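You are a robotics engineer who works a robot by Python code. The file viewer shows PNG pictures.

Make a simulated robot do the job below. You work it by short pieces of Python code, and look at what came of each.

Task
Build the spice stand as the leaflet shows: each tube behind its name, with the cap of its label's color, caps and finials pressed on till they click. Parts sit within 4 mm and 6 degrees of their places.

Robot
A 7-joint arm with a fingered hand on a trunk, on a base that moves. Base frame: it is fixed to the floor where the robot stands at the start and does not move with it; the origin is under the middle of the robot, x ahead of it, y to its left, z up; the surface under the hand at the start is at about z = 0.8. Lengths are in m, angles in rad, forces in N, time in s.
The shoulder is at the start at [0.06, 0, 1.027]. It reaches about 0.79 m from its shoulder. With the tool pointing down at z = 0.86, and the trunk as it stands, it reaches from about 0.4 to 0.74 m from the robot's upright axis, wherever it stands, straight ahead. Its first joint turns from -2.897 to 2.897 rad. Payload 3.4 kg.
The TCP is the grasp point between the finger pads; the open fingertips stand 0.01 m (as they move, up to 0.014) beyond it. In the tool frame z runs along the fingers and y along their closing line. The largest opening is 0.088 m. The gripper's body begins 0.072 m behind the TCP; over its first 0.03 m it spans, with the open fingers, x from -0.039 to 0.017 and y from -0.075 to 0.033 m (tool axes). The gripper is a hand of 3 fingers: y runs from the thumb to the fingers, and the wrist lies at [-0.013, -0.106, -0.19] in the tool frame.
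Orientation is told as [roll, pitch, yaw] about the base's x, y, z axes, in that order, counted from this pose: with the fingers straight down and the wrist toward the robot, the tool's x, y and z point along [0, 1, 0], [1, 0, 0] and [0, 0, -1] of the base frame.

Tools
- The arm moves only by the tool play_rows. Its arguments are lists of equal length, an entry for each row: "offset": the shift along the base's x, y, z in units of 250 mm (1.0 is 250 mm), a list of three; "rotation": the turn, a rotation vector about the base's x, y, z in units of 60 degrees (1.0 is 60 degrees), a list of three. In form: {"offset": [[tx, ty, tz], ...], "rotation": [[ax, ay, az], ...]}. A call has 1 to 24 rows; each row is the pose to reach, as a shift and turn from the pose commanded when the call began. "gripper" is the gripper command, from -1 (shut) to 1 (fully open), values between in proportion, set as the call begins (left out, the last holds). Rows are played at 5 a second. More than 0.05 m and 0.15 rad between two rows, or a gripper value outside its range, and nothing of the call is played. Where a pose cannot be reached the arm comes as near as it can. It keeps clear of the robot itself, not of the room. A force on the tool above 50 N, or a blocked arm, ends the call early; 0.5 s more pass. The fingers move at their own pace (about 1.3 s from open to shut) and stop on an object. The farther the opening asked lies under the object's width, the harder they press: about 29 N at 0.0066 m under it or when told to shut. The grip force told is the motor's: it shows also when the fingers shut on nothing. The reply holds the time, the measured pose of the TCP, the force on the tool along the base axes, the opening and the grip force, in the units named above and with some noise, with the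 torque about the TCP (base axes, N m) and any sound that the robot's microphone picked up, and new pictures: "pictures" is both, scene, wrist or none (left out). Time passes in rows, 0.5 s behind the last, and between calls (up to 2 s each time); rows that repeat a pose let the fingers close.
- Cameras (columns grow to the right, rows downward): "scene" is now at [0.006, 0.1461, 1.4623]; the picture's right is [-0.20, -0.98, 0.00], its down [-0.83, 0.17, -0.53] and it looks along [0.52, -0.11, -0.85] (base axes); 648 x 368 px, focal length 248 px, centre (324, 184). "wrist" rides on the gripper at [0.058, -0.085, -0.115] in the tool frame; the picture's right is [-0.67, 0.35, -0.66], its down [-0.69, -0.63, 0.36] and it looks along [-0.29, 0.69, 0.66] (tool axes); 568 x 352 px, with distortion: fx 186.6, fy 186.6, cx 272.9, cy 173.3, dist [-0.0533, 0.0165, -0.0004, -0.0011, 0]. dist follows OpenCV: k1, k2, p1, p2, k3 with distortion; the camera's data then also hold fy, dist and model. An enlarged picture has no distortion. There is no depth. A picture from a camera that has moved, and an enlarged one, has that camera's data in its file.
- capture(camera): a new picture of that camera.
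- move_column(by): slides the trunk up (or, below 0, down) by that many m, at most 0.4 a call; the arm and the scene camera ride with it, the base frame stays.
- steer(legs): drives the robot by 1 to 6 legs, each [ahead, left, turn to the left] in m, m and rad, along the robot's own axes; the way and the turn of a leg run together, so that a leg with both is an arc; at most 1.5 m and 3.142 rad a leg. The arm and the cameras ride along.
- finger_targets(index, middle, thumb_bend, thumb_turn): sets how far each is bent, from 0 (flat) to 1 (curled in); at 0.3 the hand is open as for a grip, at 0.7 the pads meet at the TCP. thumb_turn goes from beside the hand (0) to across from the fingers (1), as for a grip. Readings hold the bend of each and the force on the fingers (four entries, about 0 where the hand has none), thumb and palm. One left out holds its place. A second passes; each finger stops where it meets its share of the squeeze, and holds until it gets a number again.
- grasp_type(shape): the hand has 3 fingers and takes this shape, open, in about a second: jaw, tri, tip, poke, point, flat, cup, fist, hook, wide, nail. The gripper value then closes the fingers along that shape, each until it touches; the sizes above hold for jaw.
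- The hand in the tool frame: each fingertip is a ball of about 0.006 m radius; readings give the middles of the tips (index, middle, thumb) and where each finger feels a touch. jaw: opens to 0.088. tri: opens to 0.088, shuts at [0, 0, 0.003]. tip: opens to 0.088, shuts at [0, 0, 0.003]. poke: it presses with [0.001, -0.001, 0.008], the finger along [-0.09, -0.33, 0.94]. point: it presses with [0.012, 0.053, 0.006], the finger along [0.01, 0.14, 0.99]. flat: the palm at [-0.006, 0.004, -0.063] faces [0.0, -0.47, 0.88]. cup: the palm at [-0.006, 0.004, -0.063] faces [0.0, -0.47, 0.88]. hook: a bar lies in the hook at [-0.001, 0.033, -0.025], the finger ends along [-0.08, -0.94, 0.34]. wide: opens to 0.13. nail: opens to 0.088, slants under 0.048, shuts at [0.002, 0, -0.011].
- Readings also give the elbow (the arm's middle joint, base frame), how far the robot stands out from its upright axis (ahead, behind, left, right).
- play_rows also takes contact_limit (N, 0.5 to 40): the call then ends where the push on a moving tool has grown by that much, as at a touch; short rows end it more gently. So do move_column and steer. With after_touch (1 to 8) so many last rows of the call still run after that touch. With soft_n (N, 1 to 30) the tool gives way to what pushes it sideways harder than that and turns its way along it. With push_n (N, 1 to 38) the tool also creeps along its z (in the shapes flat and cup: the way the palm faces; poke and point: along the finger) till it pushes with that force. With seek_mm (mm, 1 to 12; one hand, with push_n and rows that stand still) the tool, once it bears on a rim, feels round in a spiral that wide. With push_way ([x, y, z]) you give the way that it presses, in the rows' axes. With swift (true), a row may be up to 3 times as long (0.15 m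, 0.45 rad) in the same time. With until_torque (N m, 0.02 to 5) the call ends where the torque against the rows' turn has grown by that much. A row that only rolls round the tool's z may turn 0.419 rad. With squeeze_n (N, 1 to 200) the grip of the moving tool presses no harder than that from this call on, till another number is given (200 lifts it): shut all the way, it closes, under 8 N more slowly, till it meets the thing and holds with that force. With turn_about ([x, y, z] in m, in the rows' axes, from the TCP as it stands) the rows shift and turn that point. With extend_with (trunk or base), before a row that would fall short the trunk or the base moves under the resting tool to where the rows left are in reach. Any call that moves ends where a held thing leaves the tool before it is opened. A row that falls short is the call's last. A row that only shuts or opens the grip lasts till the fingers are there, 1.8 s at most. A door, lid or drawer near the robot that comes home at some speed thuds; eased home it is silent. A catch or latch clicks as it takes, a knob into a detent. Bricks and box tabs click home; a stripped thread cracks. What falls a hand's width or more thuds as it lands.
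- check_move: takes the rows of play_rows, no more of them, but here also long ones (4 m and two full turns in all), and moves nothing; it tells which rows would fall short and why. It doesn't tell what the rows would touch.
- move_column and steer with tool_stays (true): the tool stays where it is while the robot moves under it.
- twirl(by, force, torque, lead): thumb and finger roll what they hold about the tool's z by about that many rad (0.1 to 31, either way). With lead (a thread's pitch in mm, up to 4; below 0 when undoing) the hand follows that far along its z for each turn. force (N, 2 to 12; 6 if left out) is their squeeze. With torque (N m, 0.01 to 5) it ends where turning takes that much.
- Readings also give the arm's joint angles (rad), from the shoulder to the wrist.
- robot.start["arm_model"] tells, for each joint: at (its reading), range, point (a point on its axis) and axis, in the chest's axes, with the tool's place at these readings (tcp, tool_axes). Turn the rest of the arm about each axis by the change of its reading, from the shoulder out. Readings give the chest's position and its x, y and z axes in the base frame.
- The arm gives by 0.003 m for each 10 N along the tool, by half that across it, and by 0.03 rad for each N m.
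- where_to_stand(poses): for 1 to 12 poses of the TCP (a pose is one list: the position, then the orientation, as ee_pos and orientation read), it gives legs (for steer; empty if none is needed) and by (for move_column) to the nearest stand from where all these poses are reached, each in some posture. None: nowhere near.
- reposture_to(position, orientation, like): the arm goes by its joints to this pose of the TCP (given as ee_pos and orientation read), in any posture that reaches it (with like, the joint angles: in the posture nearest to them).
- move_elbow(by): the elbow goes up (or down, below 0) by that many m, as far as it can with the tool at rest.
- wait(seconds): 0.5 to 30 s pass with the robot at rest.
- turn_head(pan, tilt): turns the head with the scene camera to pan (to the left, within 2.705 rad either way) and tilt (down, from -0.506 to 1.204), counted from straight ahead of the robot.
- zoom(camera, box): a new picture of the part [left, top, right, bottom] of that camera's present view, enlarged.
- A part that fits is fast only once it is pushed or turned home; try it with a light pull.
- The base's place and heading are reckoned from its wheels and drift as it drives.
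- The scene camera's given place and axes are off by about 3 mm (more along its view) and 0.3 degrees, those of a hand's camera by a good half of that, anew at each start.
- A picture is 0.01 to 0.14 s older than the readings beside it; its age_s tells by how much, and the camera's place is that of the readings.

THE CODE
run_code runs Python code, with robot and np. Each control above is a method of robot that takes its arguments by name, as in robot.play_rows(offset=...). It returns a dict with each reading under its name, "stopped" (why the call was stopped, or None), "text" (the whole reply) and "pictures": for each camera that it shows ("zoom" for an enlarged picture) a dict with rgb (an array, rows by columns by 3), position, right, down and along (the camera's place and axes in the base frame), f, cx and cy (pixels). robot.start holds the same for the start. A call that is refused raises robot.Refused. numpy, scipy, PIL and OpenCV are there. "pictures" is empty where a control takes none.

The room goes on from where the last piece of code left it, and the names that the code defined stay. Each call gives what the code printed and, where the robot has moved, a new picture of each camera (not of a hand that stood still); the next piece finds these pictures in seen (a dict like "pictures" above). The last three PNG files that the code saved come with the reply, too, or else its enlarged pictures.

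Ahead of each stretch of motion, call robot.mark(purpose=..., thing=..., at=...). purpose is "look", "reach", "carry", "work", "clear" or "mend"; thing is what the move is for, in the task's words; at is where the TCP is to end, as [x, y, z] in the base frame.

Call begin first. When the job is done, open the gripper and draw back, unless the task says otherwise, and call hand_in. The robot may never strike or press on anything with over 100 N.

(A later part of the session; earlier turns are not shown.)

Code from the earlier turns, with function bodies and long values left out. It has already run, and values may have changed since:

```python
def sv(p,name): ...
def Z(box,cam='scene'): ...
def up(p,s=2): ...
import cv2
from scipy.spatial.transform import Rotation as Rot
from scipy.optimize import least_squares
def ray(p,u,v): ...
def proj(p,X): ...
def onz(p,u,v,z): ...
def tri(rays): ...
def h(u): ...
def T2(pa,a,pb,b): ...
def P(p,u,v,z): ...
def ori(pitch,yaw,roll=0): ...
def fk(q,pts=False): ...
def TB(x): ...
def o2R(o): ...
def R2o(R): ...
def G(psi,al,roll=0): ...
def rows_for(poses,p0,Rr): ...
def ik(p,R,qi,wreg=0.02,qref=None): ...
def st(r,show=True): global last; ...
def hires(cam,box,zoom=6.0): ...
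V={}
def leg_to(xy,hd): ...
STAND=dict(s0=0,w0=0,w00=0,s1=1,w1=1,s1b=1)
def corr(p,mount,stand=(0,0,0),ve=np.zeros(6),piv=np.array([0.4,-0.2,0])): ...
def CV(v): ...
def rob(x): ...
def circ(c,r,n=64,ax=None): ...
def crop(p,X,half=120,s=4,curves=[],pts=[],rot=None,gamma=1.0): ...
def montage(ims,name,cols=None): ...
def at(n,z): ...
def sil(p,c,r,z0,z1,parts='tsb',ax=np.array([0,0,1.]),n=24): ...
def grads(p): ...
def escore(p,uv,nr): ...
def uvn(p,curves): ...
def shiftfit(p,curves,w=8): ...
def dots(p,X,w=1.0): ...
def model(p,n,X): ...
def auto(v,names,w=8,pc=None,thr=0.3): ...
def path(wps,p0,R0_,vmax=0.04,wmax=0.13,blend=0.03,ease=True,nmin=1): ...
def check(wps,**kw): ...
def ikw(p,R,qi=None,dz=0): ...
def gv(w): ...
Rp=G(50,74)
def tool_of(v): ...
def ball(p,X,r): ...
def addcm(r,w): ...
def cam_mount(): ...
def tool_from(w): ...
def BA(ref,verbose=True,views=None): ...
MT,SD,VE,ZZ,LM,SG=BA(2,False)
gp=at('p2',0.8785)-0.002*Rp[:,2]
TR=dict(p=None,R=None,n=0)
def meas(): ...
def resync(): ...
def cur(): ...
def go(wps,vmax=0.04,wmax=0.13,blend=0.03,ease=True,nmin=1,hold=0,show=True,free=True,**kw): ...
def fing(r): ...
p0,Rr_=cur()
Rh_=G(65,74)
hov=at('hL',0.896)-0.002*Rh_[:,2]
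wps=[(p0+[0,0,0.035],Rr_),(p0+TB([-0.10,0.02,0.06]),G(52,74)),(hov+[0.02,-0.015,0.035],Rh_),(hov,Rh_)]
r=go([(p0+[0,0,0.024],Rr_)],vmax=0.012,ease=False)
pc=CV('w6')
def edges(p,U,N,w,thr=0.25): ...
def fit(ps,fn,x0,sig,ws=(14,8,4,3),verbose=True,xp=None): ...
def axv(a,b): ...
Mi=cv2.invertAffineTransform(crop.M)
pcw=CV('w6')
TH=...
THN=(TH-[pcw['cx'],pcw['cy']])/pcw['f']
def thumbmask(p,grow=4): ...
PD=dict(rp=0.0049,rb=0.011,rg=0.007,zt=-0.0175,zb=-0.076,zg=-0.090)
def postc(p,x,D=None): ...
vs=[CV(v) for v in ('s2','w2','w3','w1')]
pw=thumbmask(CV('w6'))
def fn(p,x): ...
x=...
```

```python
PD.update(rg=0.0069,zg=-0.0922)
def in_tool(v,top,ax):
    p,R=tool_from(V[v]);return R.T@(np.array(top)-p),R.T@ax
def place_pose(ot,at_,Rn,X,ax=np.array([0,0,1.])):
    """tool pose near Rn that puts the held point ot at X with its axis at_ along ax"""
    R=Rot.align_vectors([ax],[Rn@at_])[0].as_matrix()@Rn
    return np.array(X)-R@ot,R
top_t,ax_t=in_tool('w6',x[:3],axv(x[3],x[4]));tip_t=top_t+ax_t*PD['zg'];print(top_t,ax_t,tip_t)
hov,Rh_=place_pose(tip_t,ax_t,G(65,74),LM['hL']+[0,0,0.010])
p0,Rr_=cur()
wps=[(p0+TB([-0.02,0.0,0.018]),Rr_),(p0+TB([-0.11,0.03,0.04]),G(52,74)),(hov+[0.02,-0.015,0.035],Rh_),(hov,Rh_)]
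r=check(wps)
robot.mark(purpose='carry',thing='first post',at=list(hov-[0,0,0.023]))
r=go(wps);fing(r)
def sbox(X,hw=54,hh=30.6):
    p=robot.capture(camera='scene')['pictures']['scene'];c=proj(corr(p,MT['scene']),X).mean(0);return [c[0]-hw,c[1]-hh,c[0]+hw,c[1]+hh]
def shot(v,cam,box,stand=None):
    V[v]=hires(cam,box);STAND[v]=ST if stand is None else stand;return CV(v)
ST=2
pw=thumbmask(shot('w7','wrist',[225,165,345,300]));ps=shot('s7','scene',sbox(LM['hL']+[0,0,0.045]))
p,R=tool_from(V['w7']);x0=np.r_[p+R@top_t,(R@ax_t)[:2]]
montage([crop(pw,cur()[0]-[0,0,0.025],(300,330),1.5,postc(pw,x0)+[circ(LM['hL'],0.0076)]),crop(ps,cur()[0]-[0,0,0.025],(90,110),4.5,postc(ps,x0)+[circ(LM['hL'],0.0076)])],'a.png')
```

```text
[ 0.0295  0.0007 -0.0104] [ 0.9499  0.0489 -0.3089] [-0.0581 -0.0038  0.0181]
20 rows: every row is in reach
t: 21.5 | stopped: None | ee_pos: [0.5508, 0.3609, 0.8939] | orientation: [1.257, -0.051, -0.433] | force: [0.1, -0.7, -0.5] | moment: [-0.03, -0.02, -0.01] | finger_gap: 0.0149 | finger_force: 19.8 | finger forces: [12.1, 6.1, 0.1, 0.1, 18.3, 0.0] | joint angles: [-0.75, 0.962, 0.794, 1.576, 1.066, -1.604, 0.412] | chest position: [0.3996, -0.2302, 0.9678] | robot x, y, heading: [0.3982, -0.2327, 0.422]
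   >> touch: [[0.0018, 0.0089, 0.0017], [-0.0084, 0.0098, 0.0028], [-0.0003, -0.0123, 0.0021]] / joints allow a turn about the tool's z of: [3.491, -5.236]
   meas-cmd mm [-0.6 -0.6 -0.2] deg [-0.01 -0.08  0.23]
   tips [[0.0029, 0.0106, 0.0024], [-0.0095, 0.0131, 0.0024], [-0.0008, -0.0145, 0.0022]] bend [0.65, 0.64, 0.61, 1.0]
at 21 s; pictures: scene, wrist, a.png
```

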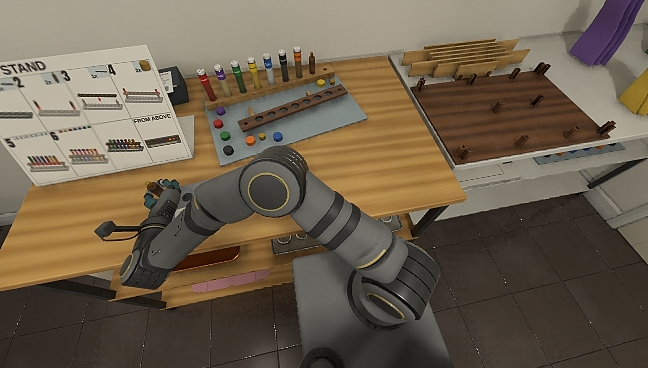

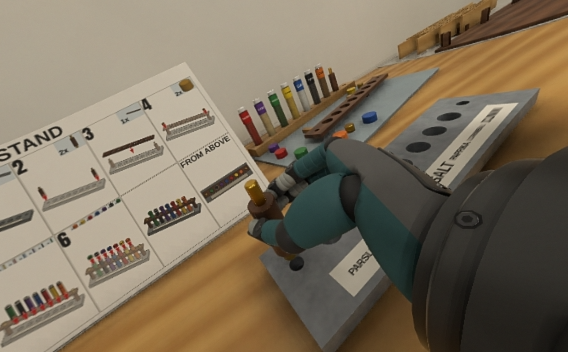

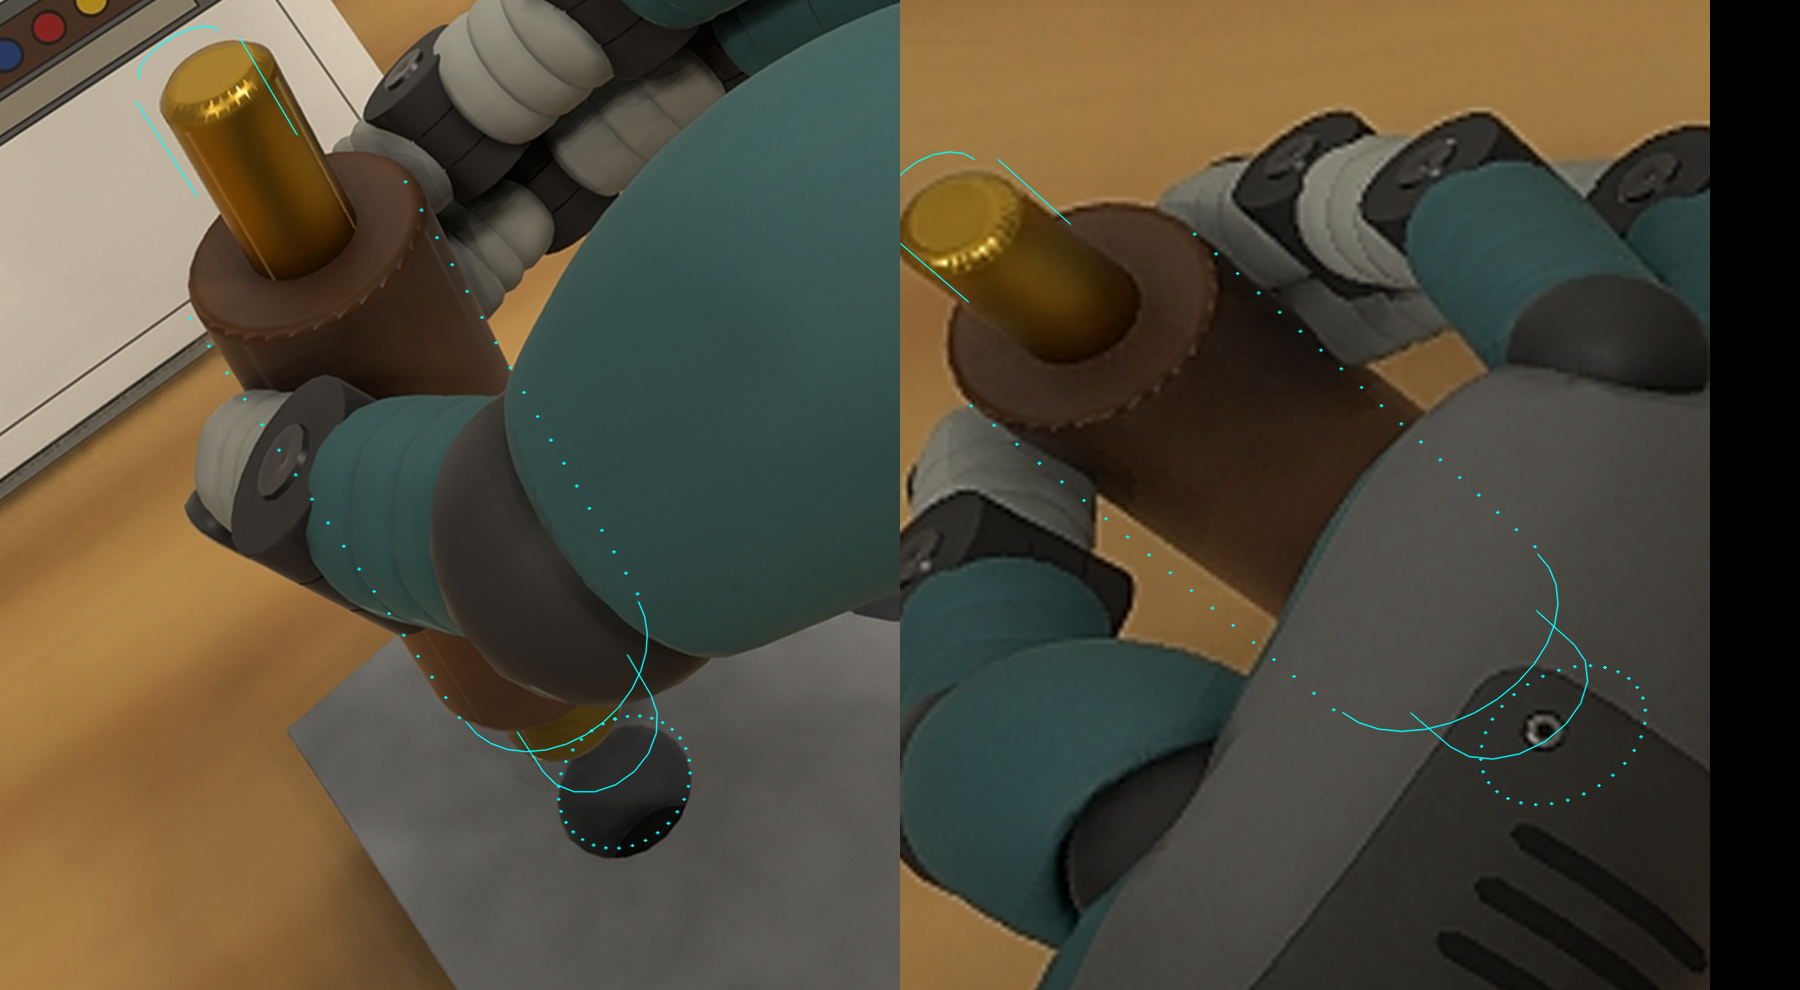

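```python
def scene_mask(p,keep):
    """keep only edges next to brown/gold pixels"""
    hsv=cv2.cvtColor(p['rgb'],cv2.COLOR_RGB2HSV);p['mask']=~(cv2.dilate(keep(hsv).astype(np.uint8),np.ones((7,7),np.uint8))>0);return p
def fnp(p,x):
    c=postc(p,x)+sil(p,x[:3],PD['rb']-0.0004,0,PD['zt'],'T',axv(x[3],x[4]),12)
    return c
x1=x0+[-0.003,-0.004,-0.001,-0.06,-0.10]
x=fit([pw],fnp,x1,[.004]*3+[.1,.1],ws=(20,14,8,4,3));print(x,np.degrees(x[3:5]))
def fns(p,x):
    if p['cam']=='wrist': return fnp(p,x)
    ax=axv(x[3],x[4]);c=np.array(x[:3])
    return sil(p,c,PD['rp'],-0.012,-0.0015,'s',ax,12)+sil(p,c,PD['rp']-0.0012,0,0,'t',ax,10)+sil(p,c,PD['rb'],-0.05,-0.036,'s',ax,12)+sil(p,c,PD['rb']-0.0004,0,PD['zt'],'T',ax,12)
def holefit(ps,X,r,z=None,w=(12,6,3)):
    return fit(ps,lambda p,x:[circ(x,r)],X,[.003,.003,.0001 if z is None else z],ws=w)
xs=fit([pw,ps],fns,x,[.004]*3+[.1,.1],ws=(14,8,4,3));print(xs,np.degrees(xs[3:5]))
hw=holefit([pw],LM['hL'],0.0076);print('hole',hw,LM['hL'])
for xx in (x,xs): print('tip',xx[:3]+axv(xx[3],xx[4])*PD['zg'])
montage([crop(pw,cur()[0]-[0,0,0.025],(300,330),1.5,fns(pw,x)+[circ(hw,0.0076)]),crop(ps,cur()[0]-[0,0,0.01],(90,110),4.5,fns(ps,x)+[(c,(255,0,0)) for c in fns(ps,xs)])],'a.png')
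```

```text
fit n [86] inl 74 med 0.33 sig [0.0007 0.0003 0.0004 0.0054 0.0025]
[ 0.5465  0.358   0.9233 -0.0907 -0.0684] [-5.1953 -3.9208]
   fit n [85, 70] inl 118 med 0.72 sig [0.0002 0.0002 0.0002 0.0034 0.0031]
[ 0.5478  0.3585  0.9227 -0.0811 -0.0662] [-4.6488 -3.792 ]
   fit n [65] inl 60 med 0.35 sig [0.0001 0.0001 0.0001]
hole [0.5492 0.3614 0.8226] [0.5503 0.3613 0.8226]
tip [0.5548 0.3643 0.8317]
tip [0.5553 0.3646 0.831 ]
at 21 s; pictures: a.png
```

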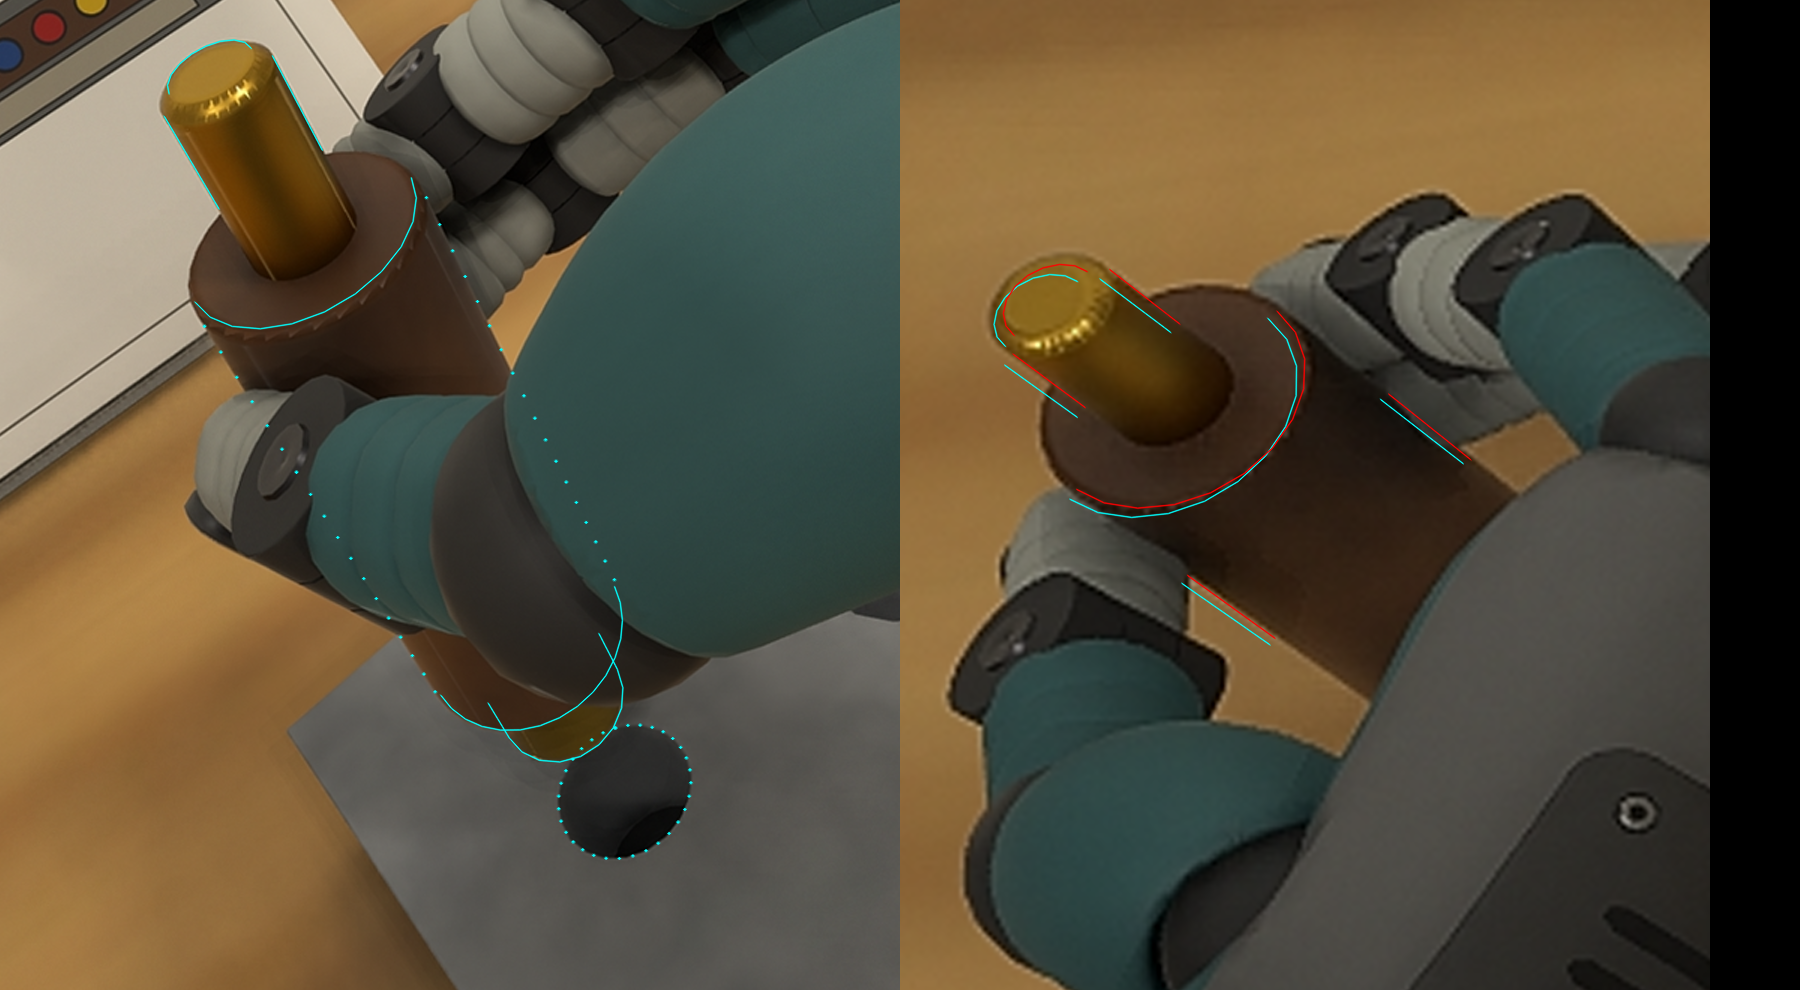

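```python
def correct(tip,ax,X,axd=np.array([0,0,1.]),v=None):
    """pose that moves the seen point tip (axis ax) to X, as a change from the pose in view v"""
    p,R=tool_from(V[v]);p0,Rr_=cur();dR=Rot.align_vectors([axd],[ax])[0].as_matrix()
    pn=np.array(X)+dR@(p-np.array(tip));return p0+(pn-p),dR@Rr_
xm=(x+xs)/2;ax=axv(xm[3],xm[4]);tip=xm[:3]+ax*PD['zg']
pn,Rn=correct(tip,ax,hw+[0,0,0.004],v='w7');print(pn-cur()[0])
robot.mark(purpose='carry',thing='first post',at=list(pn-[0,0,0.017]))
r=go([(pn,Rn)],vmax=0.01,wmax=0.08,ease=False,squeeze_n=7);fing(r)
pw=thumbmask(shot('w8','wrist',[225,165,345,300]))
x0=np.r_[hw+[0,0,0.004-PD['zg']],0,0]
x=fit([pw],fnp,x0,[.004]*3+[.1,.1],ws=(24,14,8,4,3));print(x,np.degrees(x[3:5]));tip=x[:3]+axv(x[3],x[4])*PD['zg']
def holearc(p,X,r): return sil(p,X,r,0,0,'b',n=40)
hw=fit([pw],lambda p,x:holearc(p,x,0.0076),hw,[.003,.003,.0001],ws=(10,6,3));print('hole',hw,'tip',tip,tip-hw)
montage([crop(pw,cur()[0]-[0,0,0.025],(300,330),1.5,fnp(pw,x)+[circ(hw,0.0076)])],'a.png')
```

```text
[-0.0005  0.0011 -0.0045]
t: 22.5 | stopped: stopped in row 2: the held thing left the tool; the commanded pose is now the measured one | ee_pos: [0.5514, 0.3621, 0.8897] | orientation: [1.181, -0.011, -0.427] | force: [-0.1, 0.1, 0.9] | moment: [0.01, -0.01, 0.0] | finger_gap: 0.0025 | finger_force: 0.1 | finger forces: [0.0, 0.1, 0.0, 0.0, 0.0, 0.1] | joint angles: [-0.721, 0.949, 0.831, 1.564, 1.127, -1.56, 0.353] | chest position: [0.3996, -0.2302, 0.9678] | robot x, y, heading: [0.3982, -0.2327, 0.422]
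   >> joints allow a turn about the tool's z of: [3.665, -5.411] / stopped in row 2: the held thing left the tool; the commanded pose is now the measured one
   meas-cmd mm [ 0.5 -0.1  1.3] deg [ 0.87 -1.11  0.27]
   tips [[0.005, 0.0046, 0.0032], [-0.0095, 0.0067, 0.0028], [0.0003, -0.0079, 0.0026]] bend [0.7, 0.7, 0.68, 1.0]
   fit n [32] inl 20 med 0.89 sig [0.0019 0.0006 0.0016 0.0117 0.0042]
[ 0.549   0.3583  0.9194  0.0307 -0.0303] [ 1.7564 -1.7357]
   fit n [39] inl 39 med 0.1 sig [0.0001 0.0001 0.0001]
hole [0.5501 0.3622 0.8226] tip [0.5462 0.3611 0.8272] [-0.0039 -0.0012  0.0046]
at 25 s; pictures: scene, wrist, a.png
```

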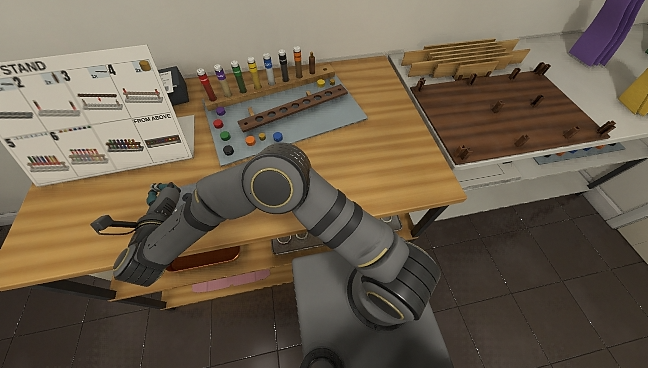

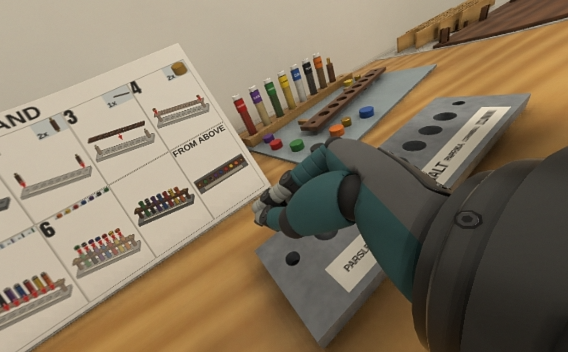

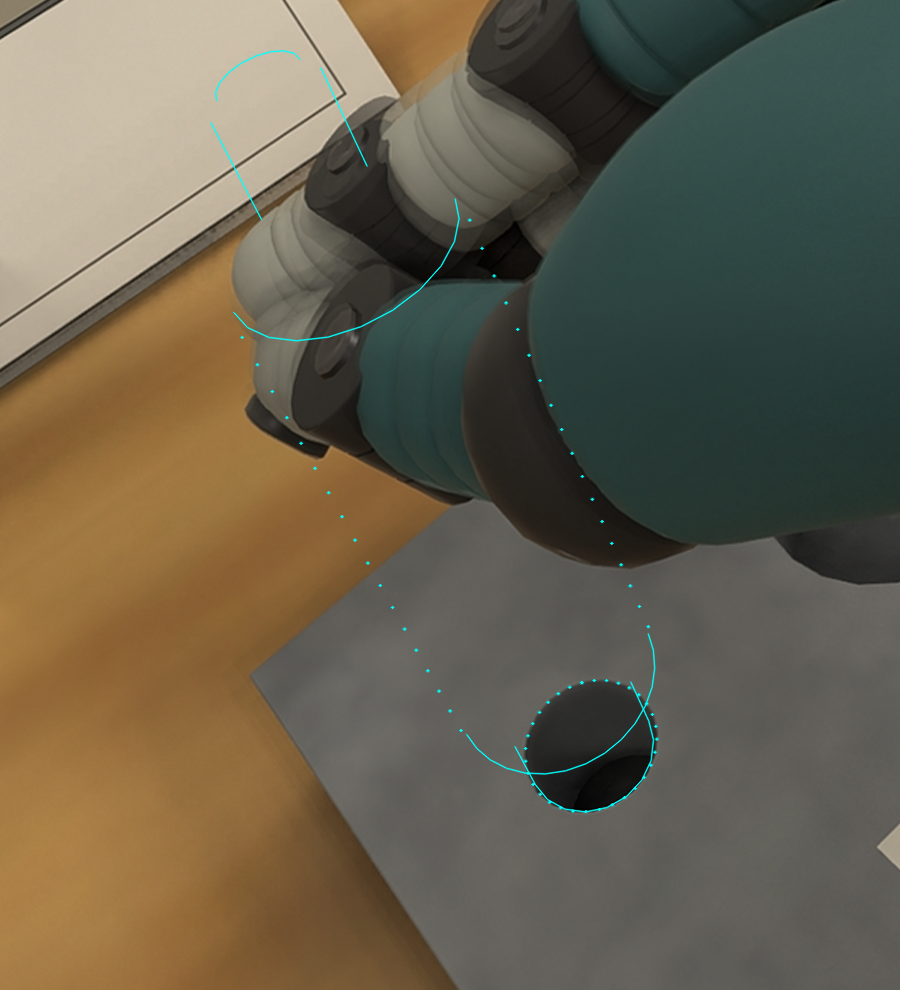

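```python
print(last['text'])
a=hires('scene',[40,130,330,330],zoom=3);up(a).save('a.png')
b=hires('wrist',[130,100,568,352],zoom=2.5);sv(b,'b.png')
r=robot.wait.__name__ if False else None
```

```text
t: 22.5
ee_pos: [0.5514, 0.3621, 0.8897]
orientation: [1.181, -0.011, -0.427]
force: [-0.1, 0.1, 0.9]
moment: [0.01, -0.01, 0.0]
finger_gap: 0.0025
finger_force: 0.1
shape: jaw
bend: [0.7, 0.7, 0.68, 1.0]
finger forces: [0.0, 0.1, 0.0, 0.0, 0.0, 0.1]
fingertips: [[0.005, 0.0046, 0.0032], [-0.0095, 0.0067, 0.0028], [0.0003, -0.0079, 0.0026]]
joint angles: [-0.721, 0.949, 0.831, 1.564, 1.127, -1.56, 0.353]
elbow: [0.5263, 0.0086, 1.0978]
joints allow a turn about the tool's z of: [3.665, -5.411]
trunk travel left (down, up): [-0.44, 0.15]
robot x, y, heading: [0.3982, -0.2327, 0.422]
stands out: [0.397, 0.265, 0.507, 0.271]
chest position: [0.3996, -0.2302, 0.9678]
chest axes: [[0.913, 0.408, 0.0004], [-0.408, 0.913, -0.0014], [-0.001, 0.0011, 1.0]]
head pan, tilt: [-0.206, 1.018]
stopped in row 2: the held thing left the tool; the commanded pose is now the measured one
at 25 s; pictures: a.png, b.png
```

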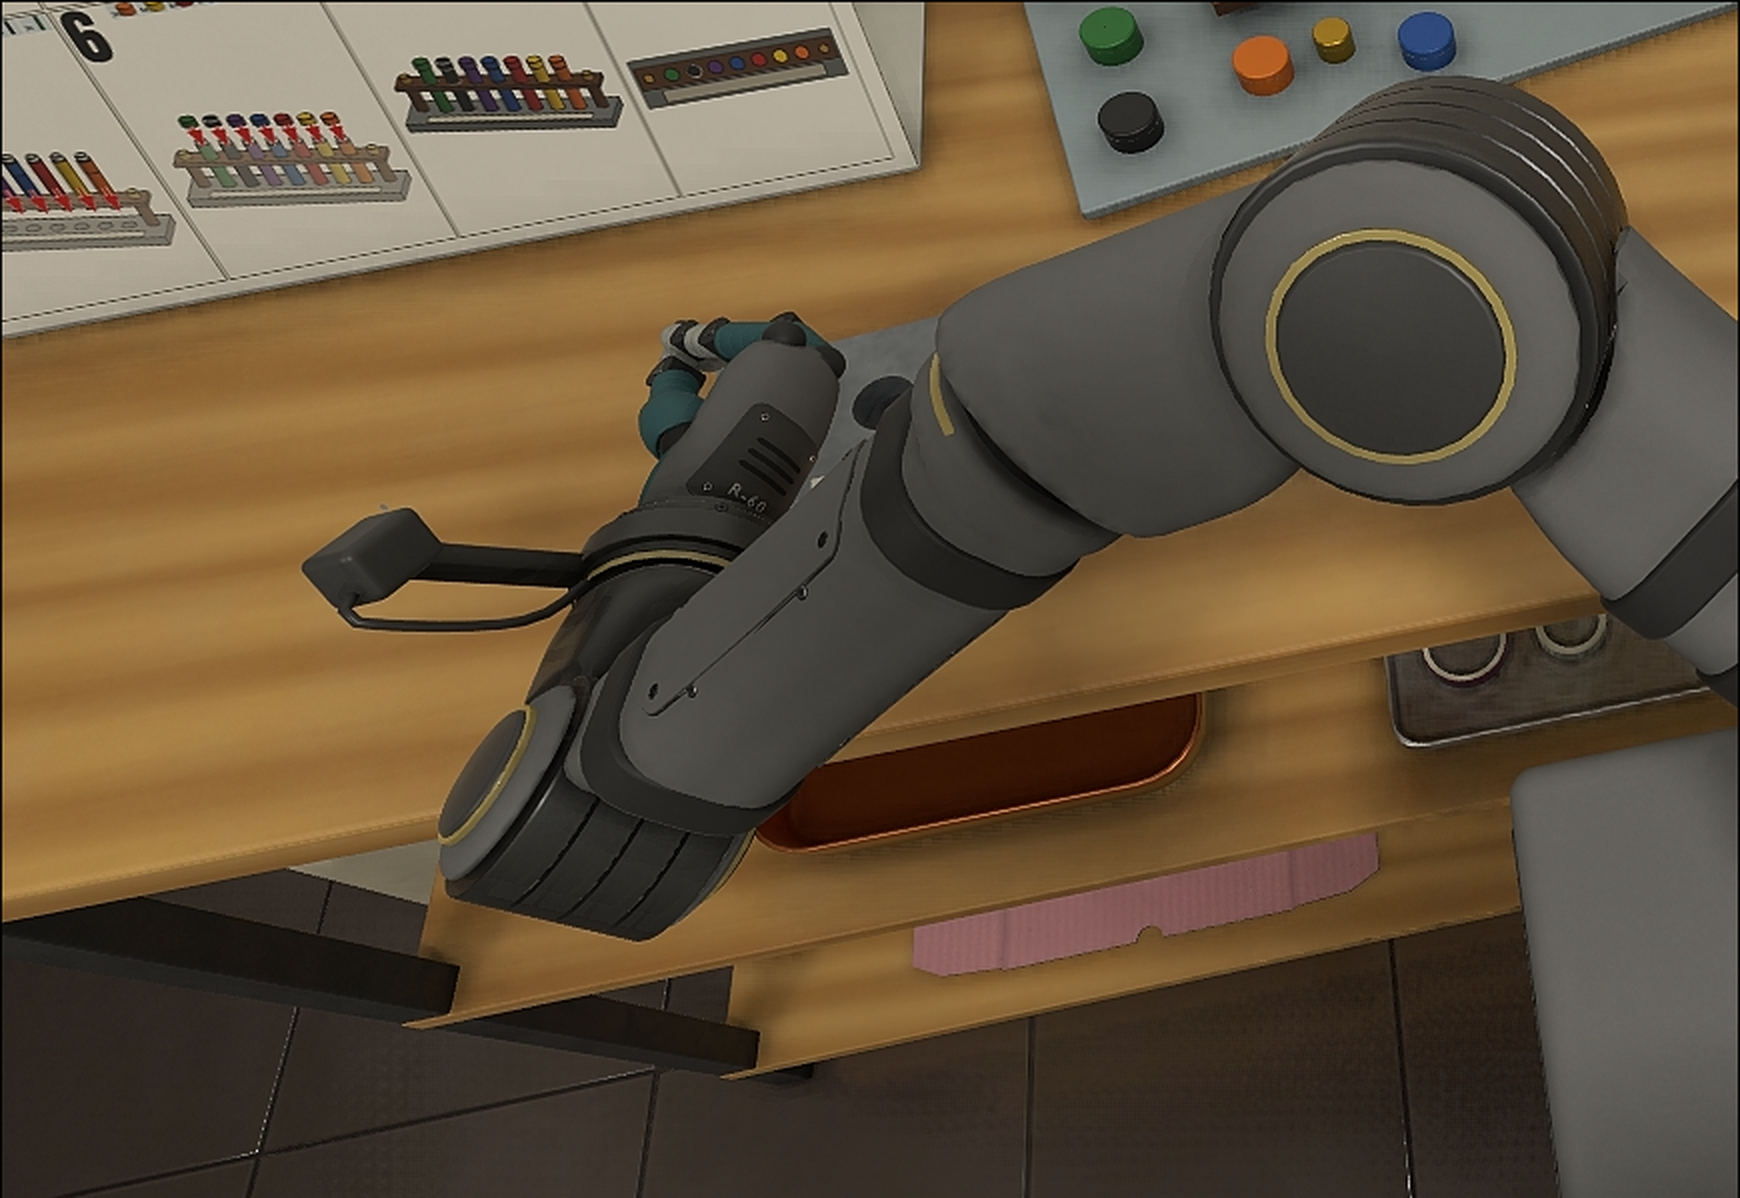

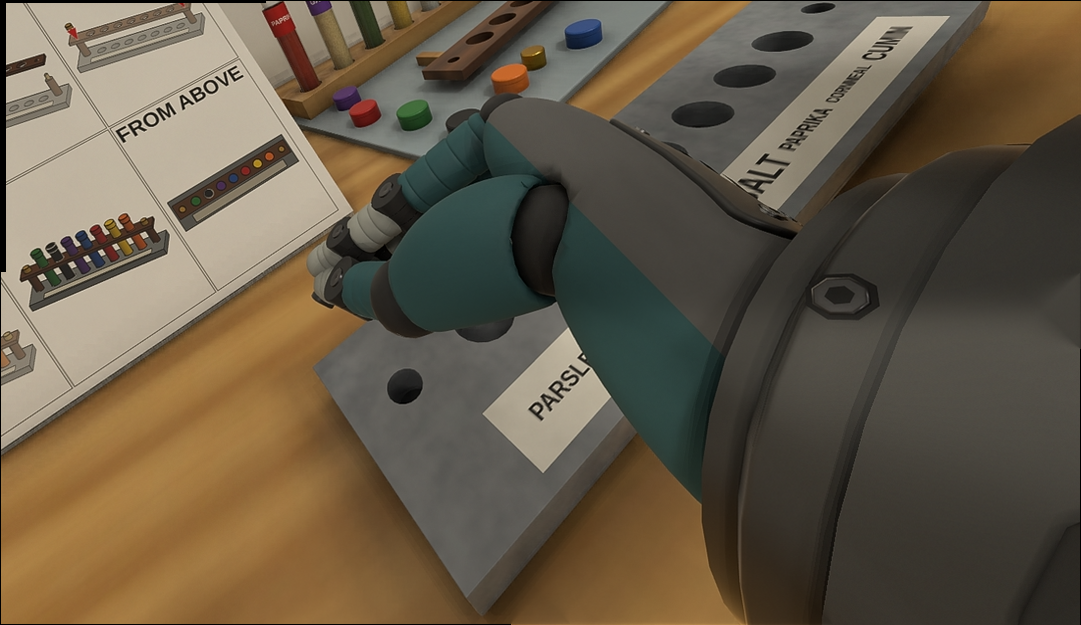

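```python
a=hires('scene',[0,0,648,368],zoom=2.6);sv(a,'a.png')
b=hires('wrist',[0,0,568,352],zoom=2);sv(b,'b.png')
```

```text
at 25 s; pictures: a.png, b.png
```

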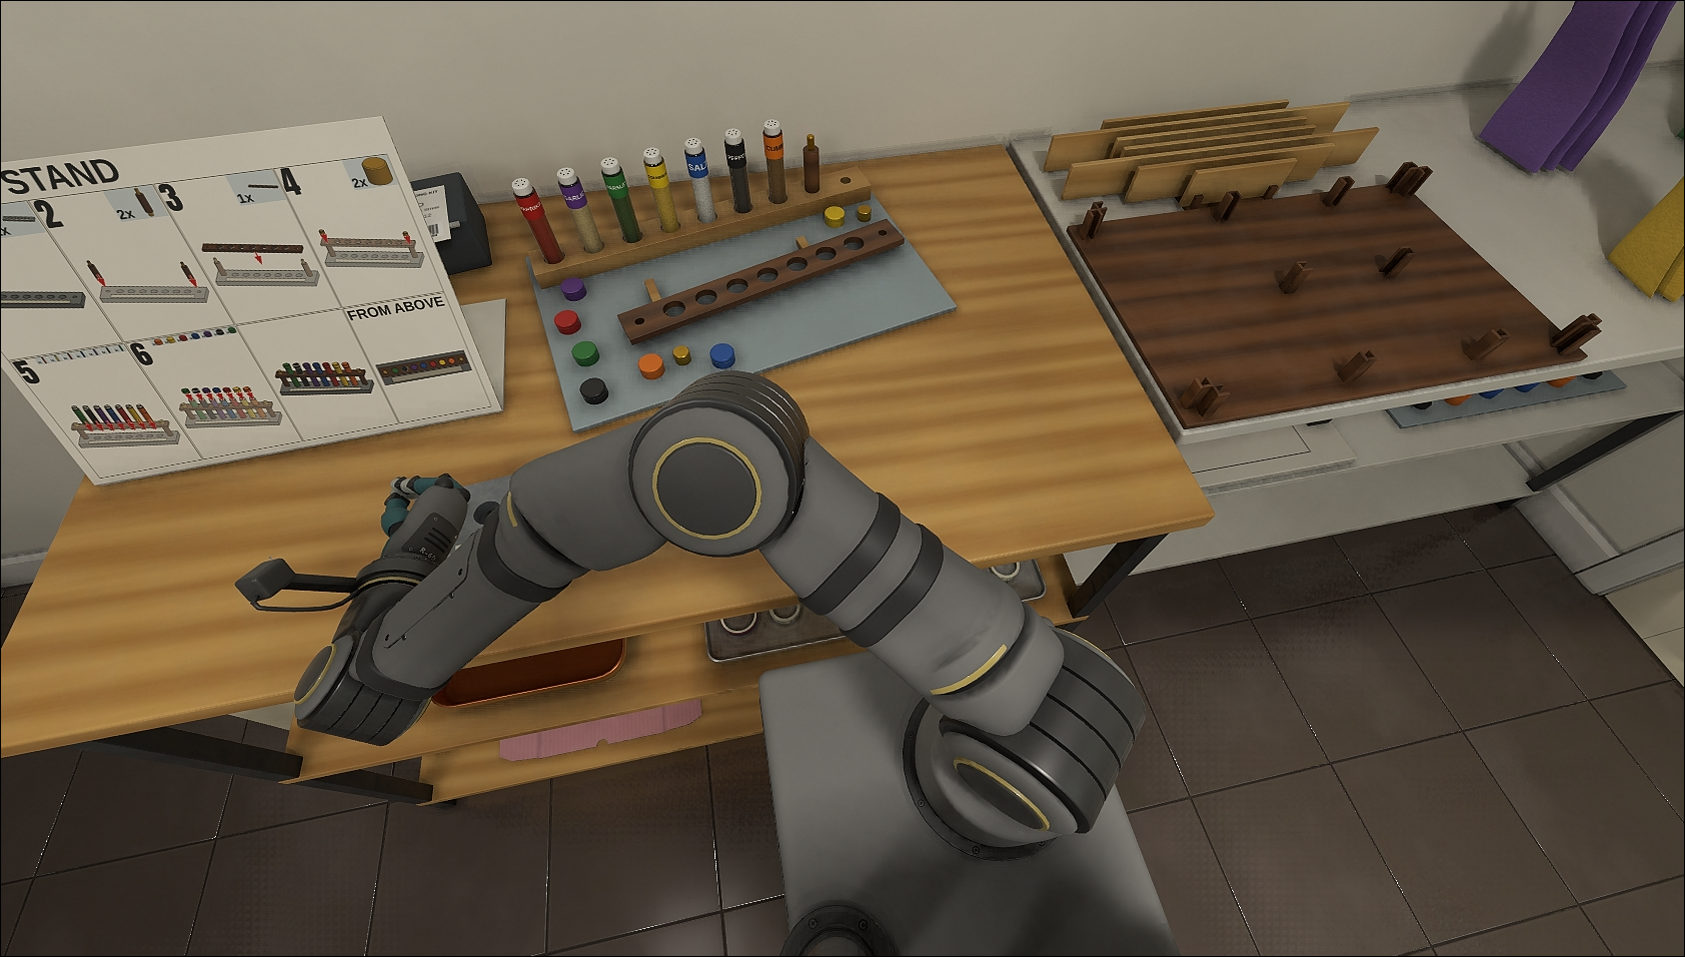

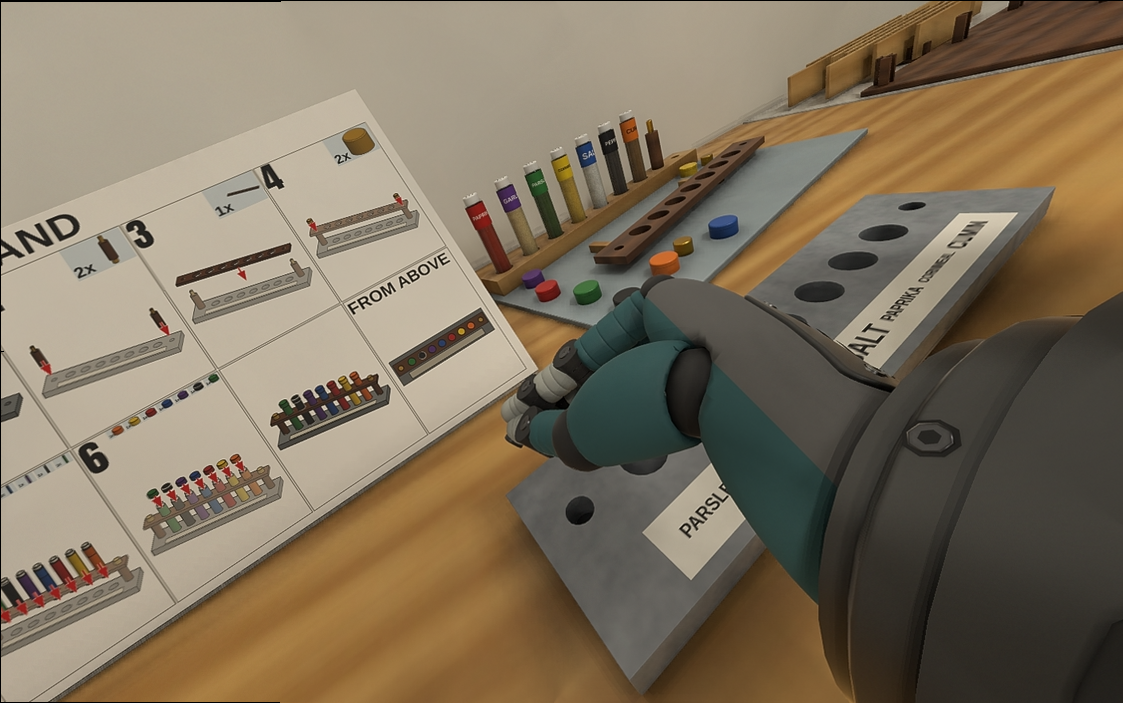

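```python
p0,Rr_=cur()
tg=p0+[0.03,-0.03,0.15]
robot.mark(purpose='mend',thing='first post',at=list(tg))
r=go([(p0+[0,0,0.07],Rr_),(tg,G(90,50))],gripper=0.0,squeeze_n=200);print(r['text'])
```

```text
t: 26.9 | stopped: None | ee_pos: [0.5814, 0.3327, 1.0404] | orientation: [0.87, 0.002, 0.003] | force: [0.4, -0.1, -0.2] | moment: [0.02, 0.01, -0.02] | finger_gap: 0.0428 | finger_force: 0.3 | finger forces: [0.0, 0.0, 0.1, 0.1, 0.0, 0.1] | joint angles: [-0.065, 0.435, 1.274, 1.703, 1.634, -1.0, -0.518] | chest position: [0.3997, -0.2305, 0.9681] | robot x, y, heading: [0.3982, -0.2327, 0.422]
   >> joints allow a turn about the tool's z of: [4.712, -4.712]
   meas-cmd mm [0.  0.2 0.1] deg [-0.15  0.14  0.06]
t: 26.9
ee_pos: [0.5814, 0.3327, 1.0404]
orientation: [0.87, 0.002, 0.003]
force: [0.4, -0.1, -0.2]
moment: [0.02, 0.01, -0.02]
finger_gap: 0.0428
finger_force: 0.3
shape: jaw
bend: [0.5, 0.5, 0.51, 1.0]
finger forces: [0.0, 0.0, 0.1, 0.1, 0.0, 0.1]
fingertips: [[0.0048, 0.0282, 0.0032], [-0.0084, 0.0276, 0.0027], [-0.0011, -0.0284, 0.0025]]
joint angles: [-0.065, 0.435, 1.274, 1.703, 1.634, -1.0, -0.518]
elbow: [0.5435, -0.1242, 1.196]
joints allow a turn about the tool's z of: [4.712, -4.712]
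trunk travel left (down, up): [-0.44, 0.15]
robot x, y, heading: [0.3982, -0.2327, 0.422]
stands out: [0.437, 0.265, 0.467, 0.271]
chest position: [0.3997, -0.2305, 0.9681]
chest axes: [[0.913, 0.408, 0.0004], [-0.408, 0.913, -0.001], [-0.0008, 0.0008, 1.0]]
head pan, tilt: [-0.206, 1.018]
at 27 s; pictures: scene, wrist
```

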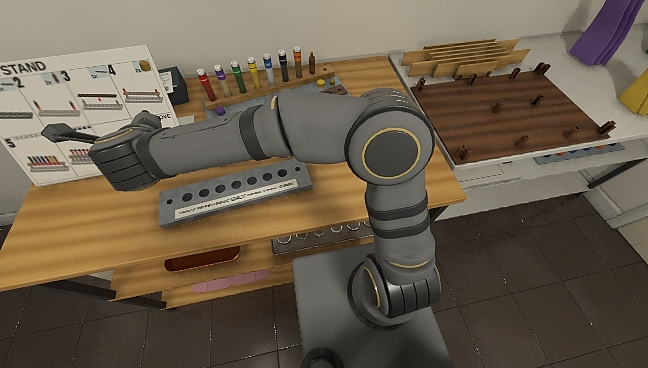

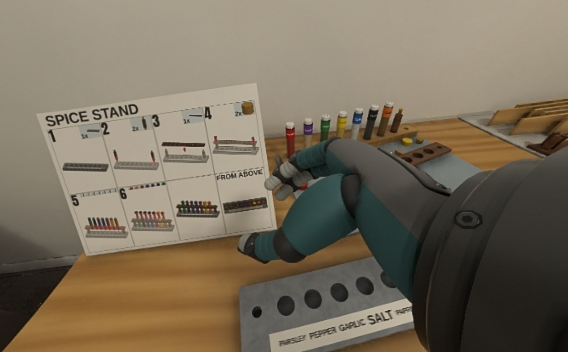

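```python
a=hires('scene',[0,150,460,368],zoom=3.5);a['rgb']=(255*(a['rgb']/255.)**0.7).astype(np.uint8);sv(a,'a.png')
b=hires('wrist',[0,80,430,352],zoom=3);sv(b,'b.png')
```

```text
at 27 s; pictures: a.png, b.png
```

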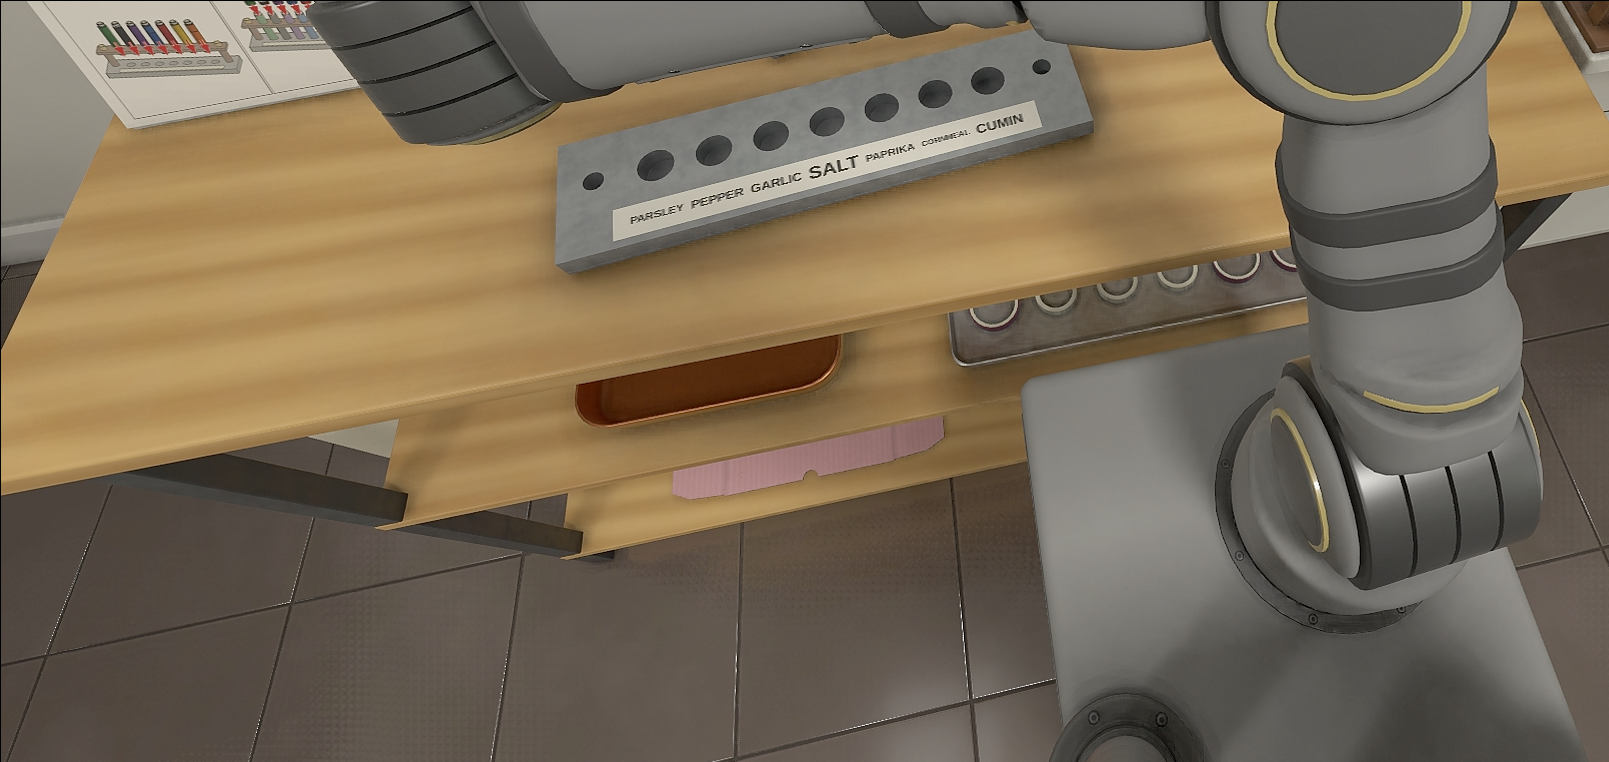

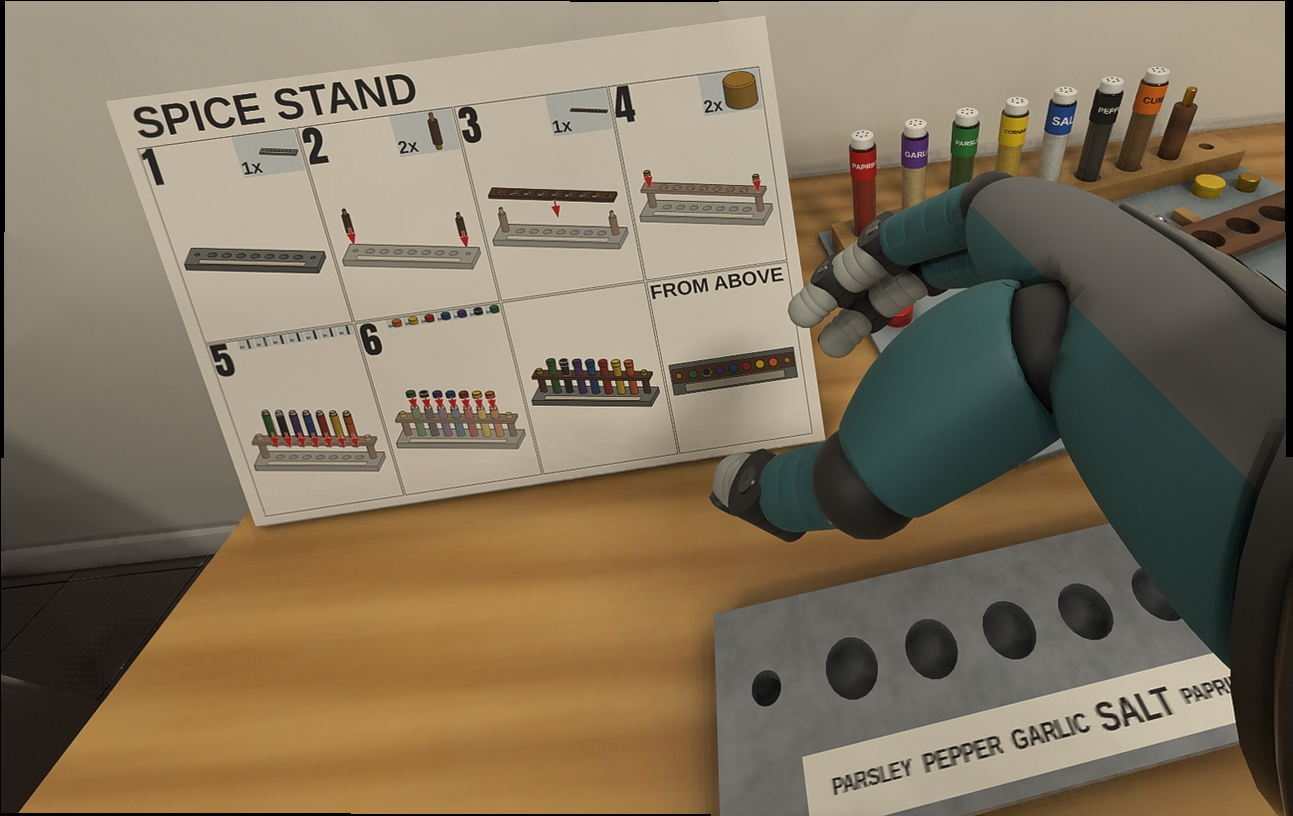

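```python
robot.mark(purpose='mend',thing='first post',at=list(cur()[0]))
r=st(robot.turn_head(pan=1.6,tilt=1.05))
a=hires('scene',[0,0,648,368],zoom=2.6);a['rgb']=(255*(a['rgb']/255.)**0.7).astype(np.uint8);sv(a,'a.png');F1=a
```

```text
t: 29.1 | stopped: None | ee_pos: [0.5814, 0.3326, 1.0402] | orientation: [0.87, 0.002, 0.003] | force: [-0.4, -0.6, -0.3] | moment: [0.03, -0.01, -0.01] | finger_gap: 0.0428 | finger_force: 0.1 | finger forces: [0.0, 0.0, 0.0, 0.0, 0.1, 0.0] | joint angles: [-0.065, 0.435, 1.274, 1.705, 1.634, -1.0, -0.517] | chest position: [0.3997, -0.2305, 0.9681] | robot x, y, heading: [0.3982, -0.2327, 0.422]
at 29 s; pictures: scene, wrist, a.png
```

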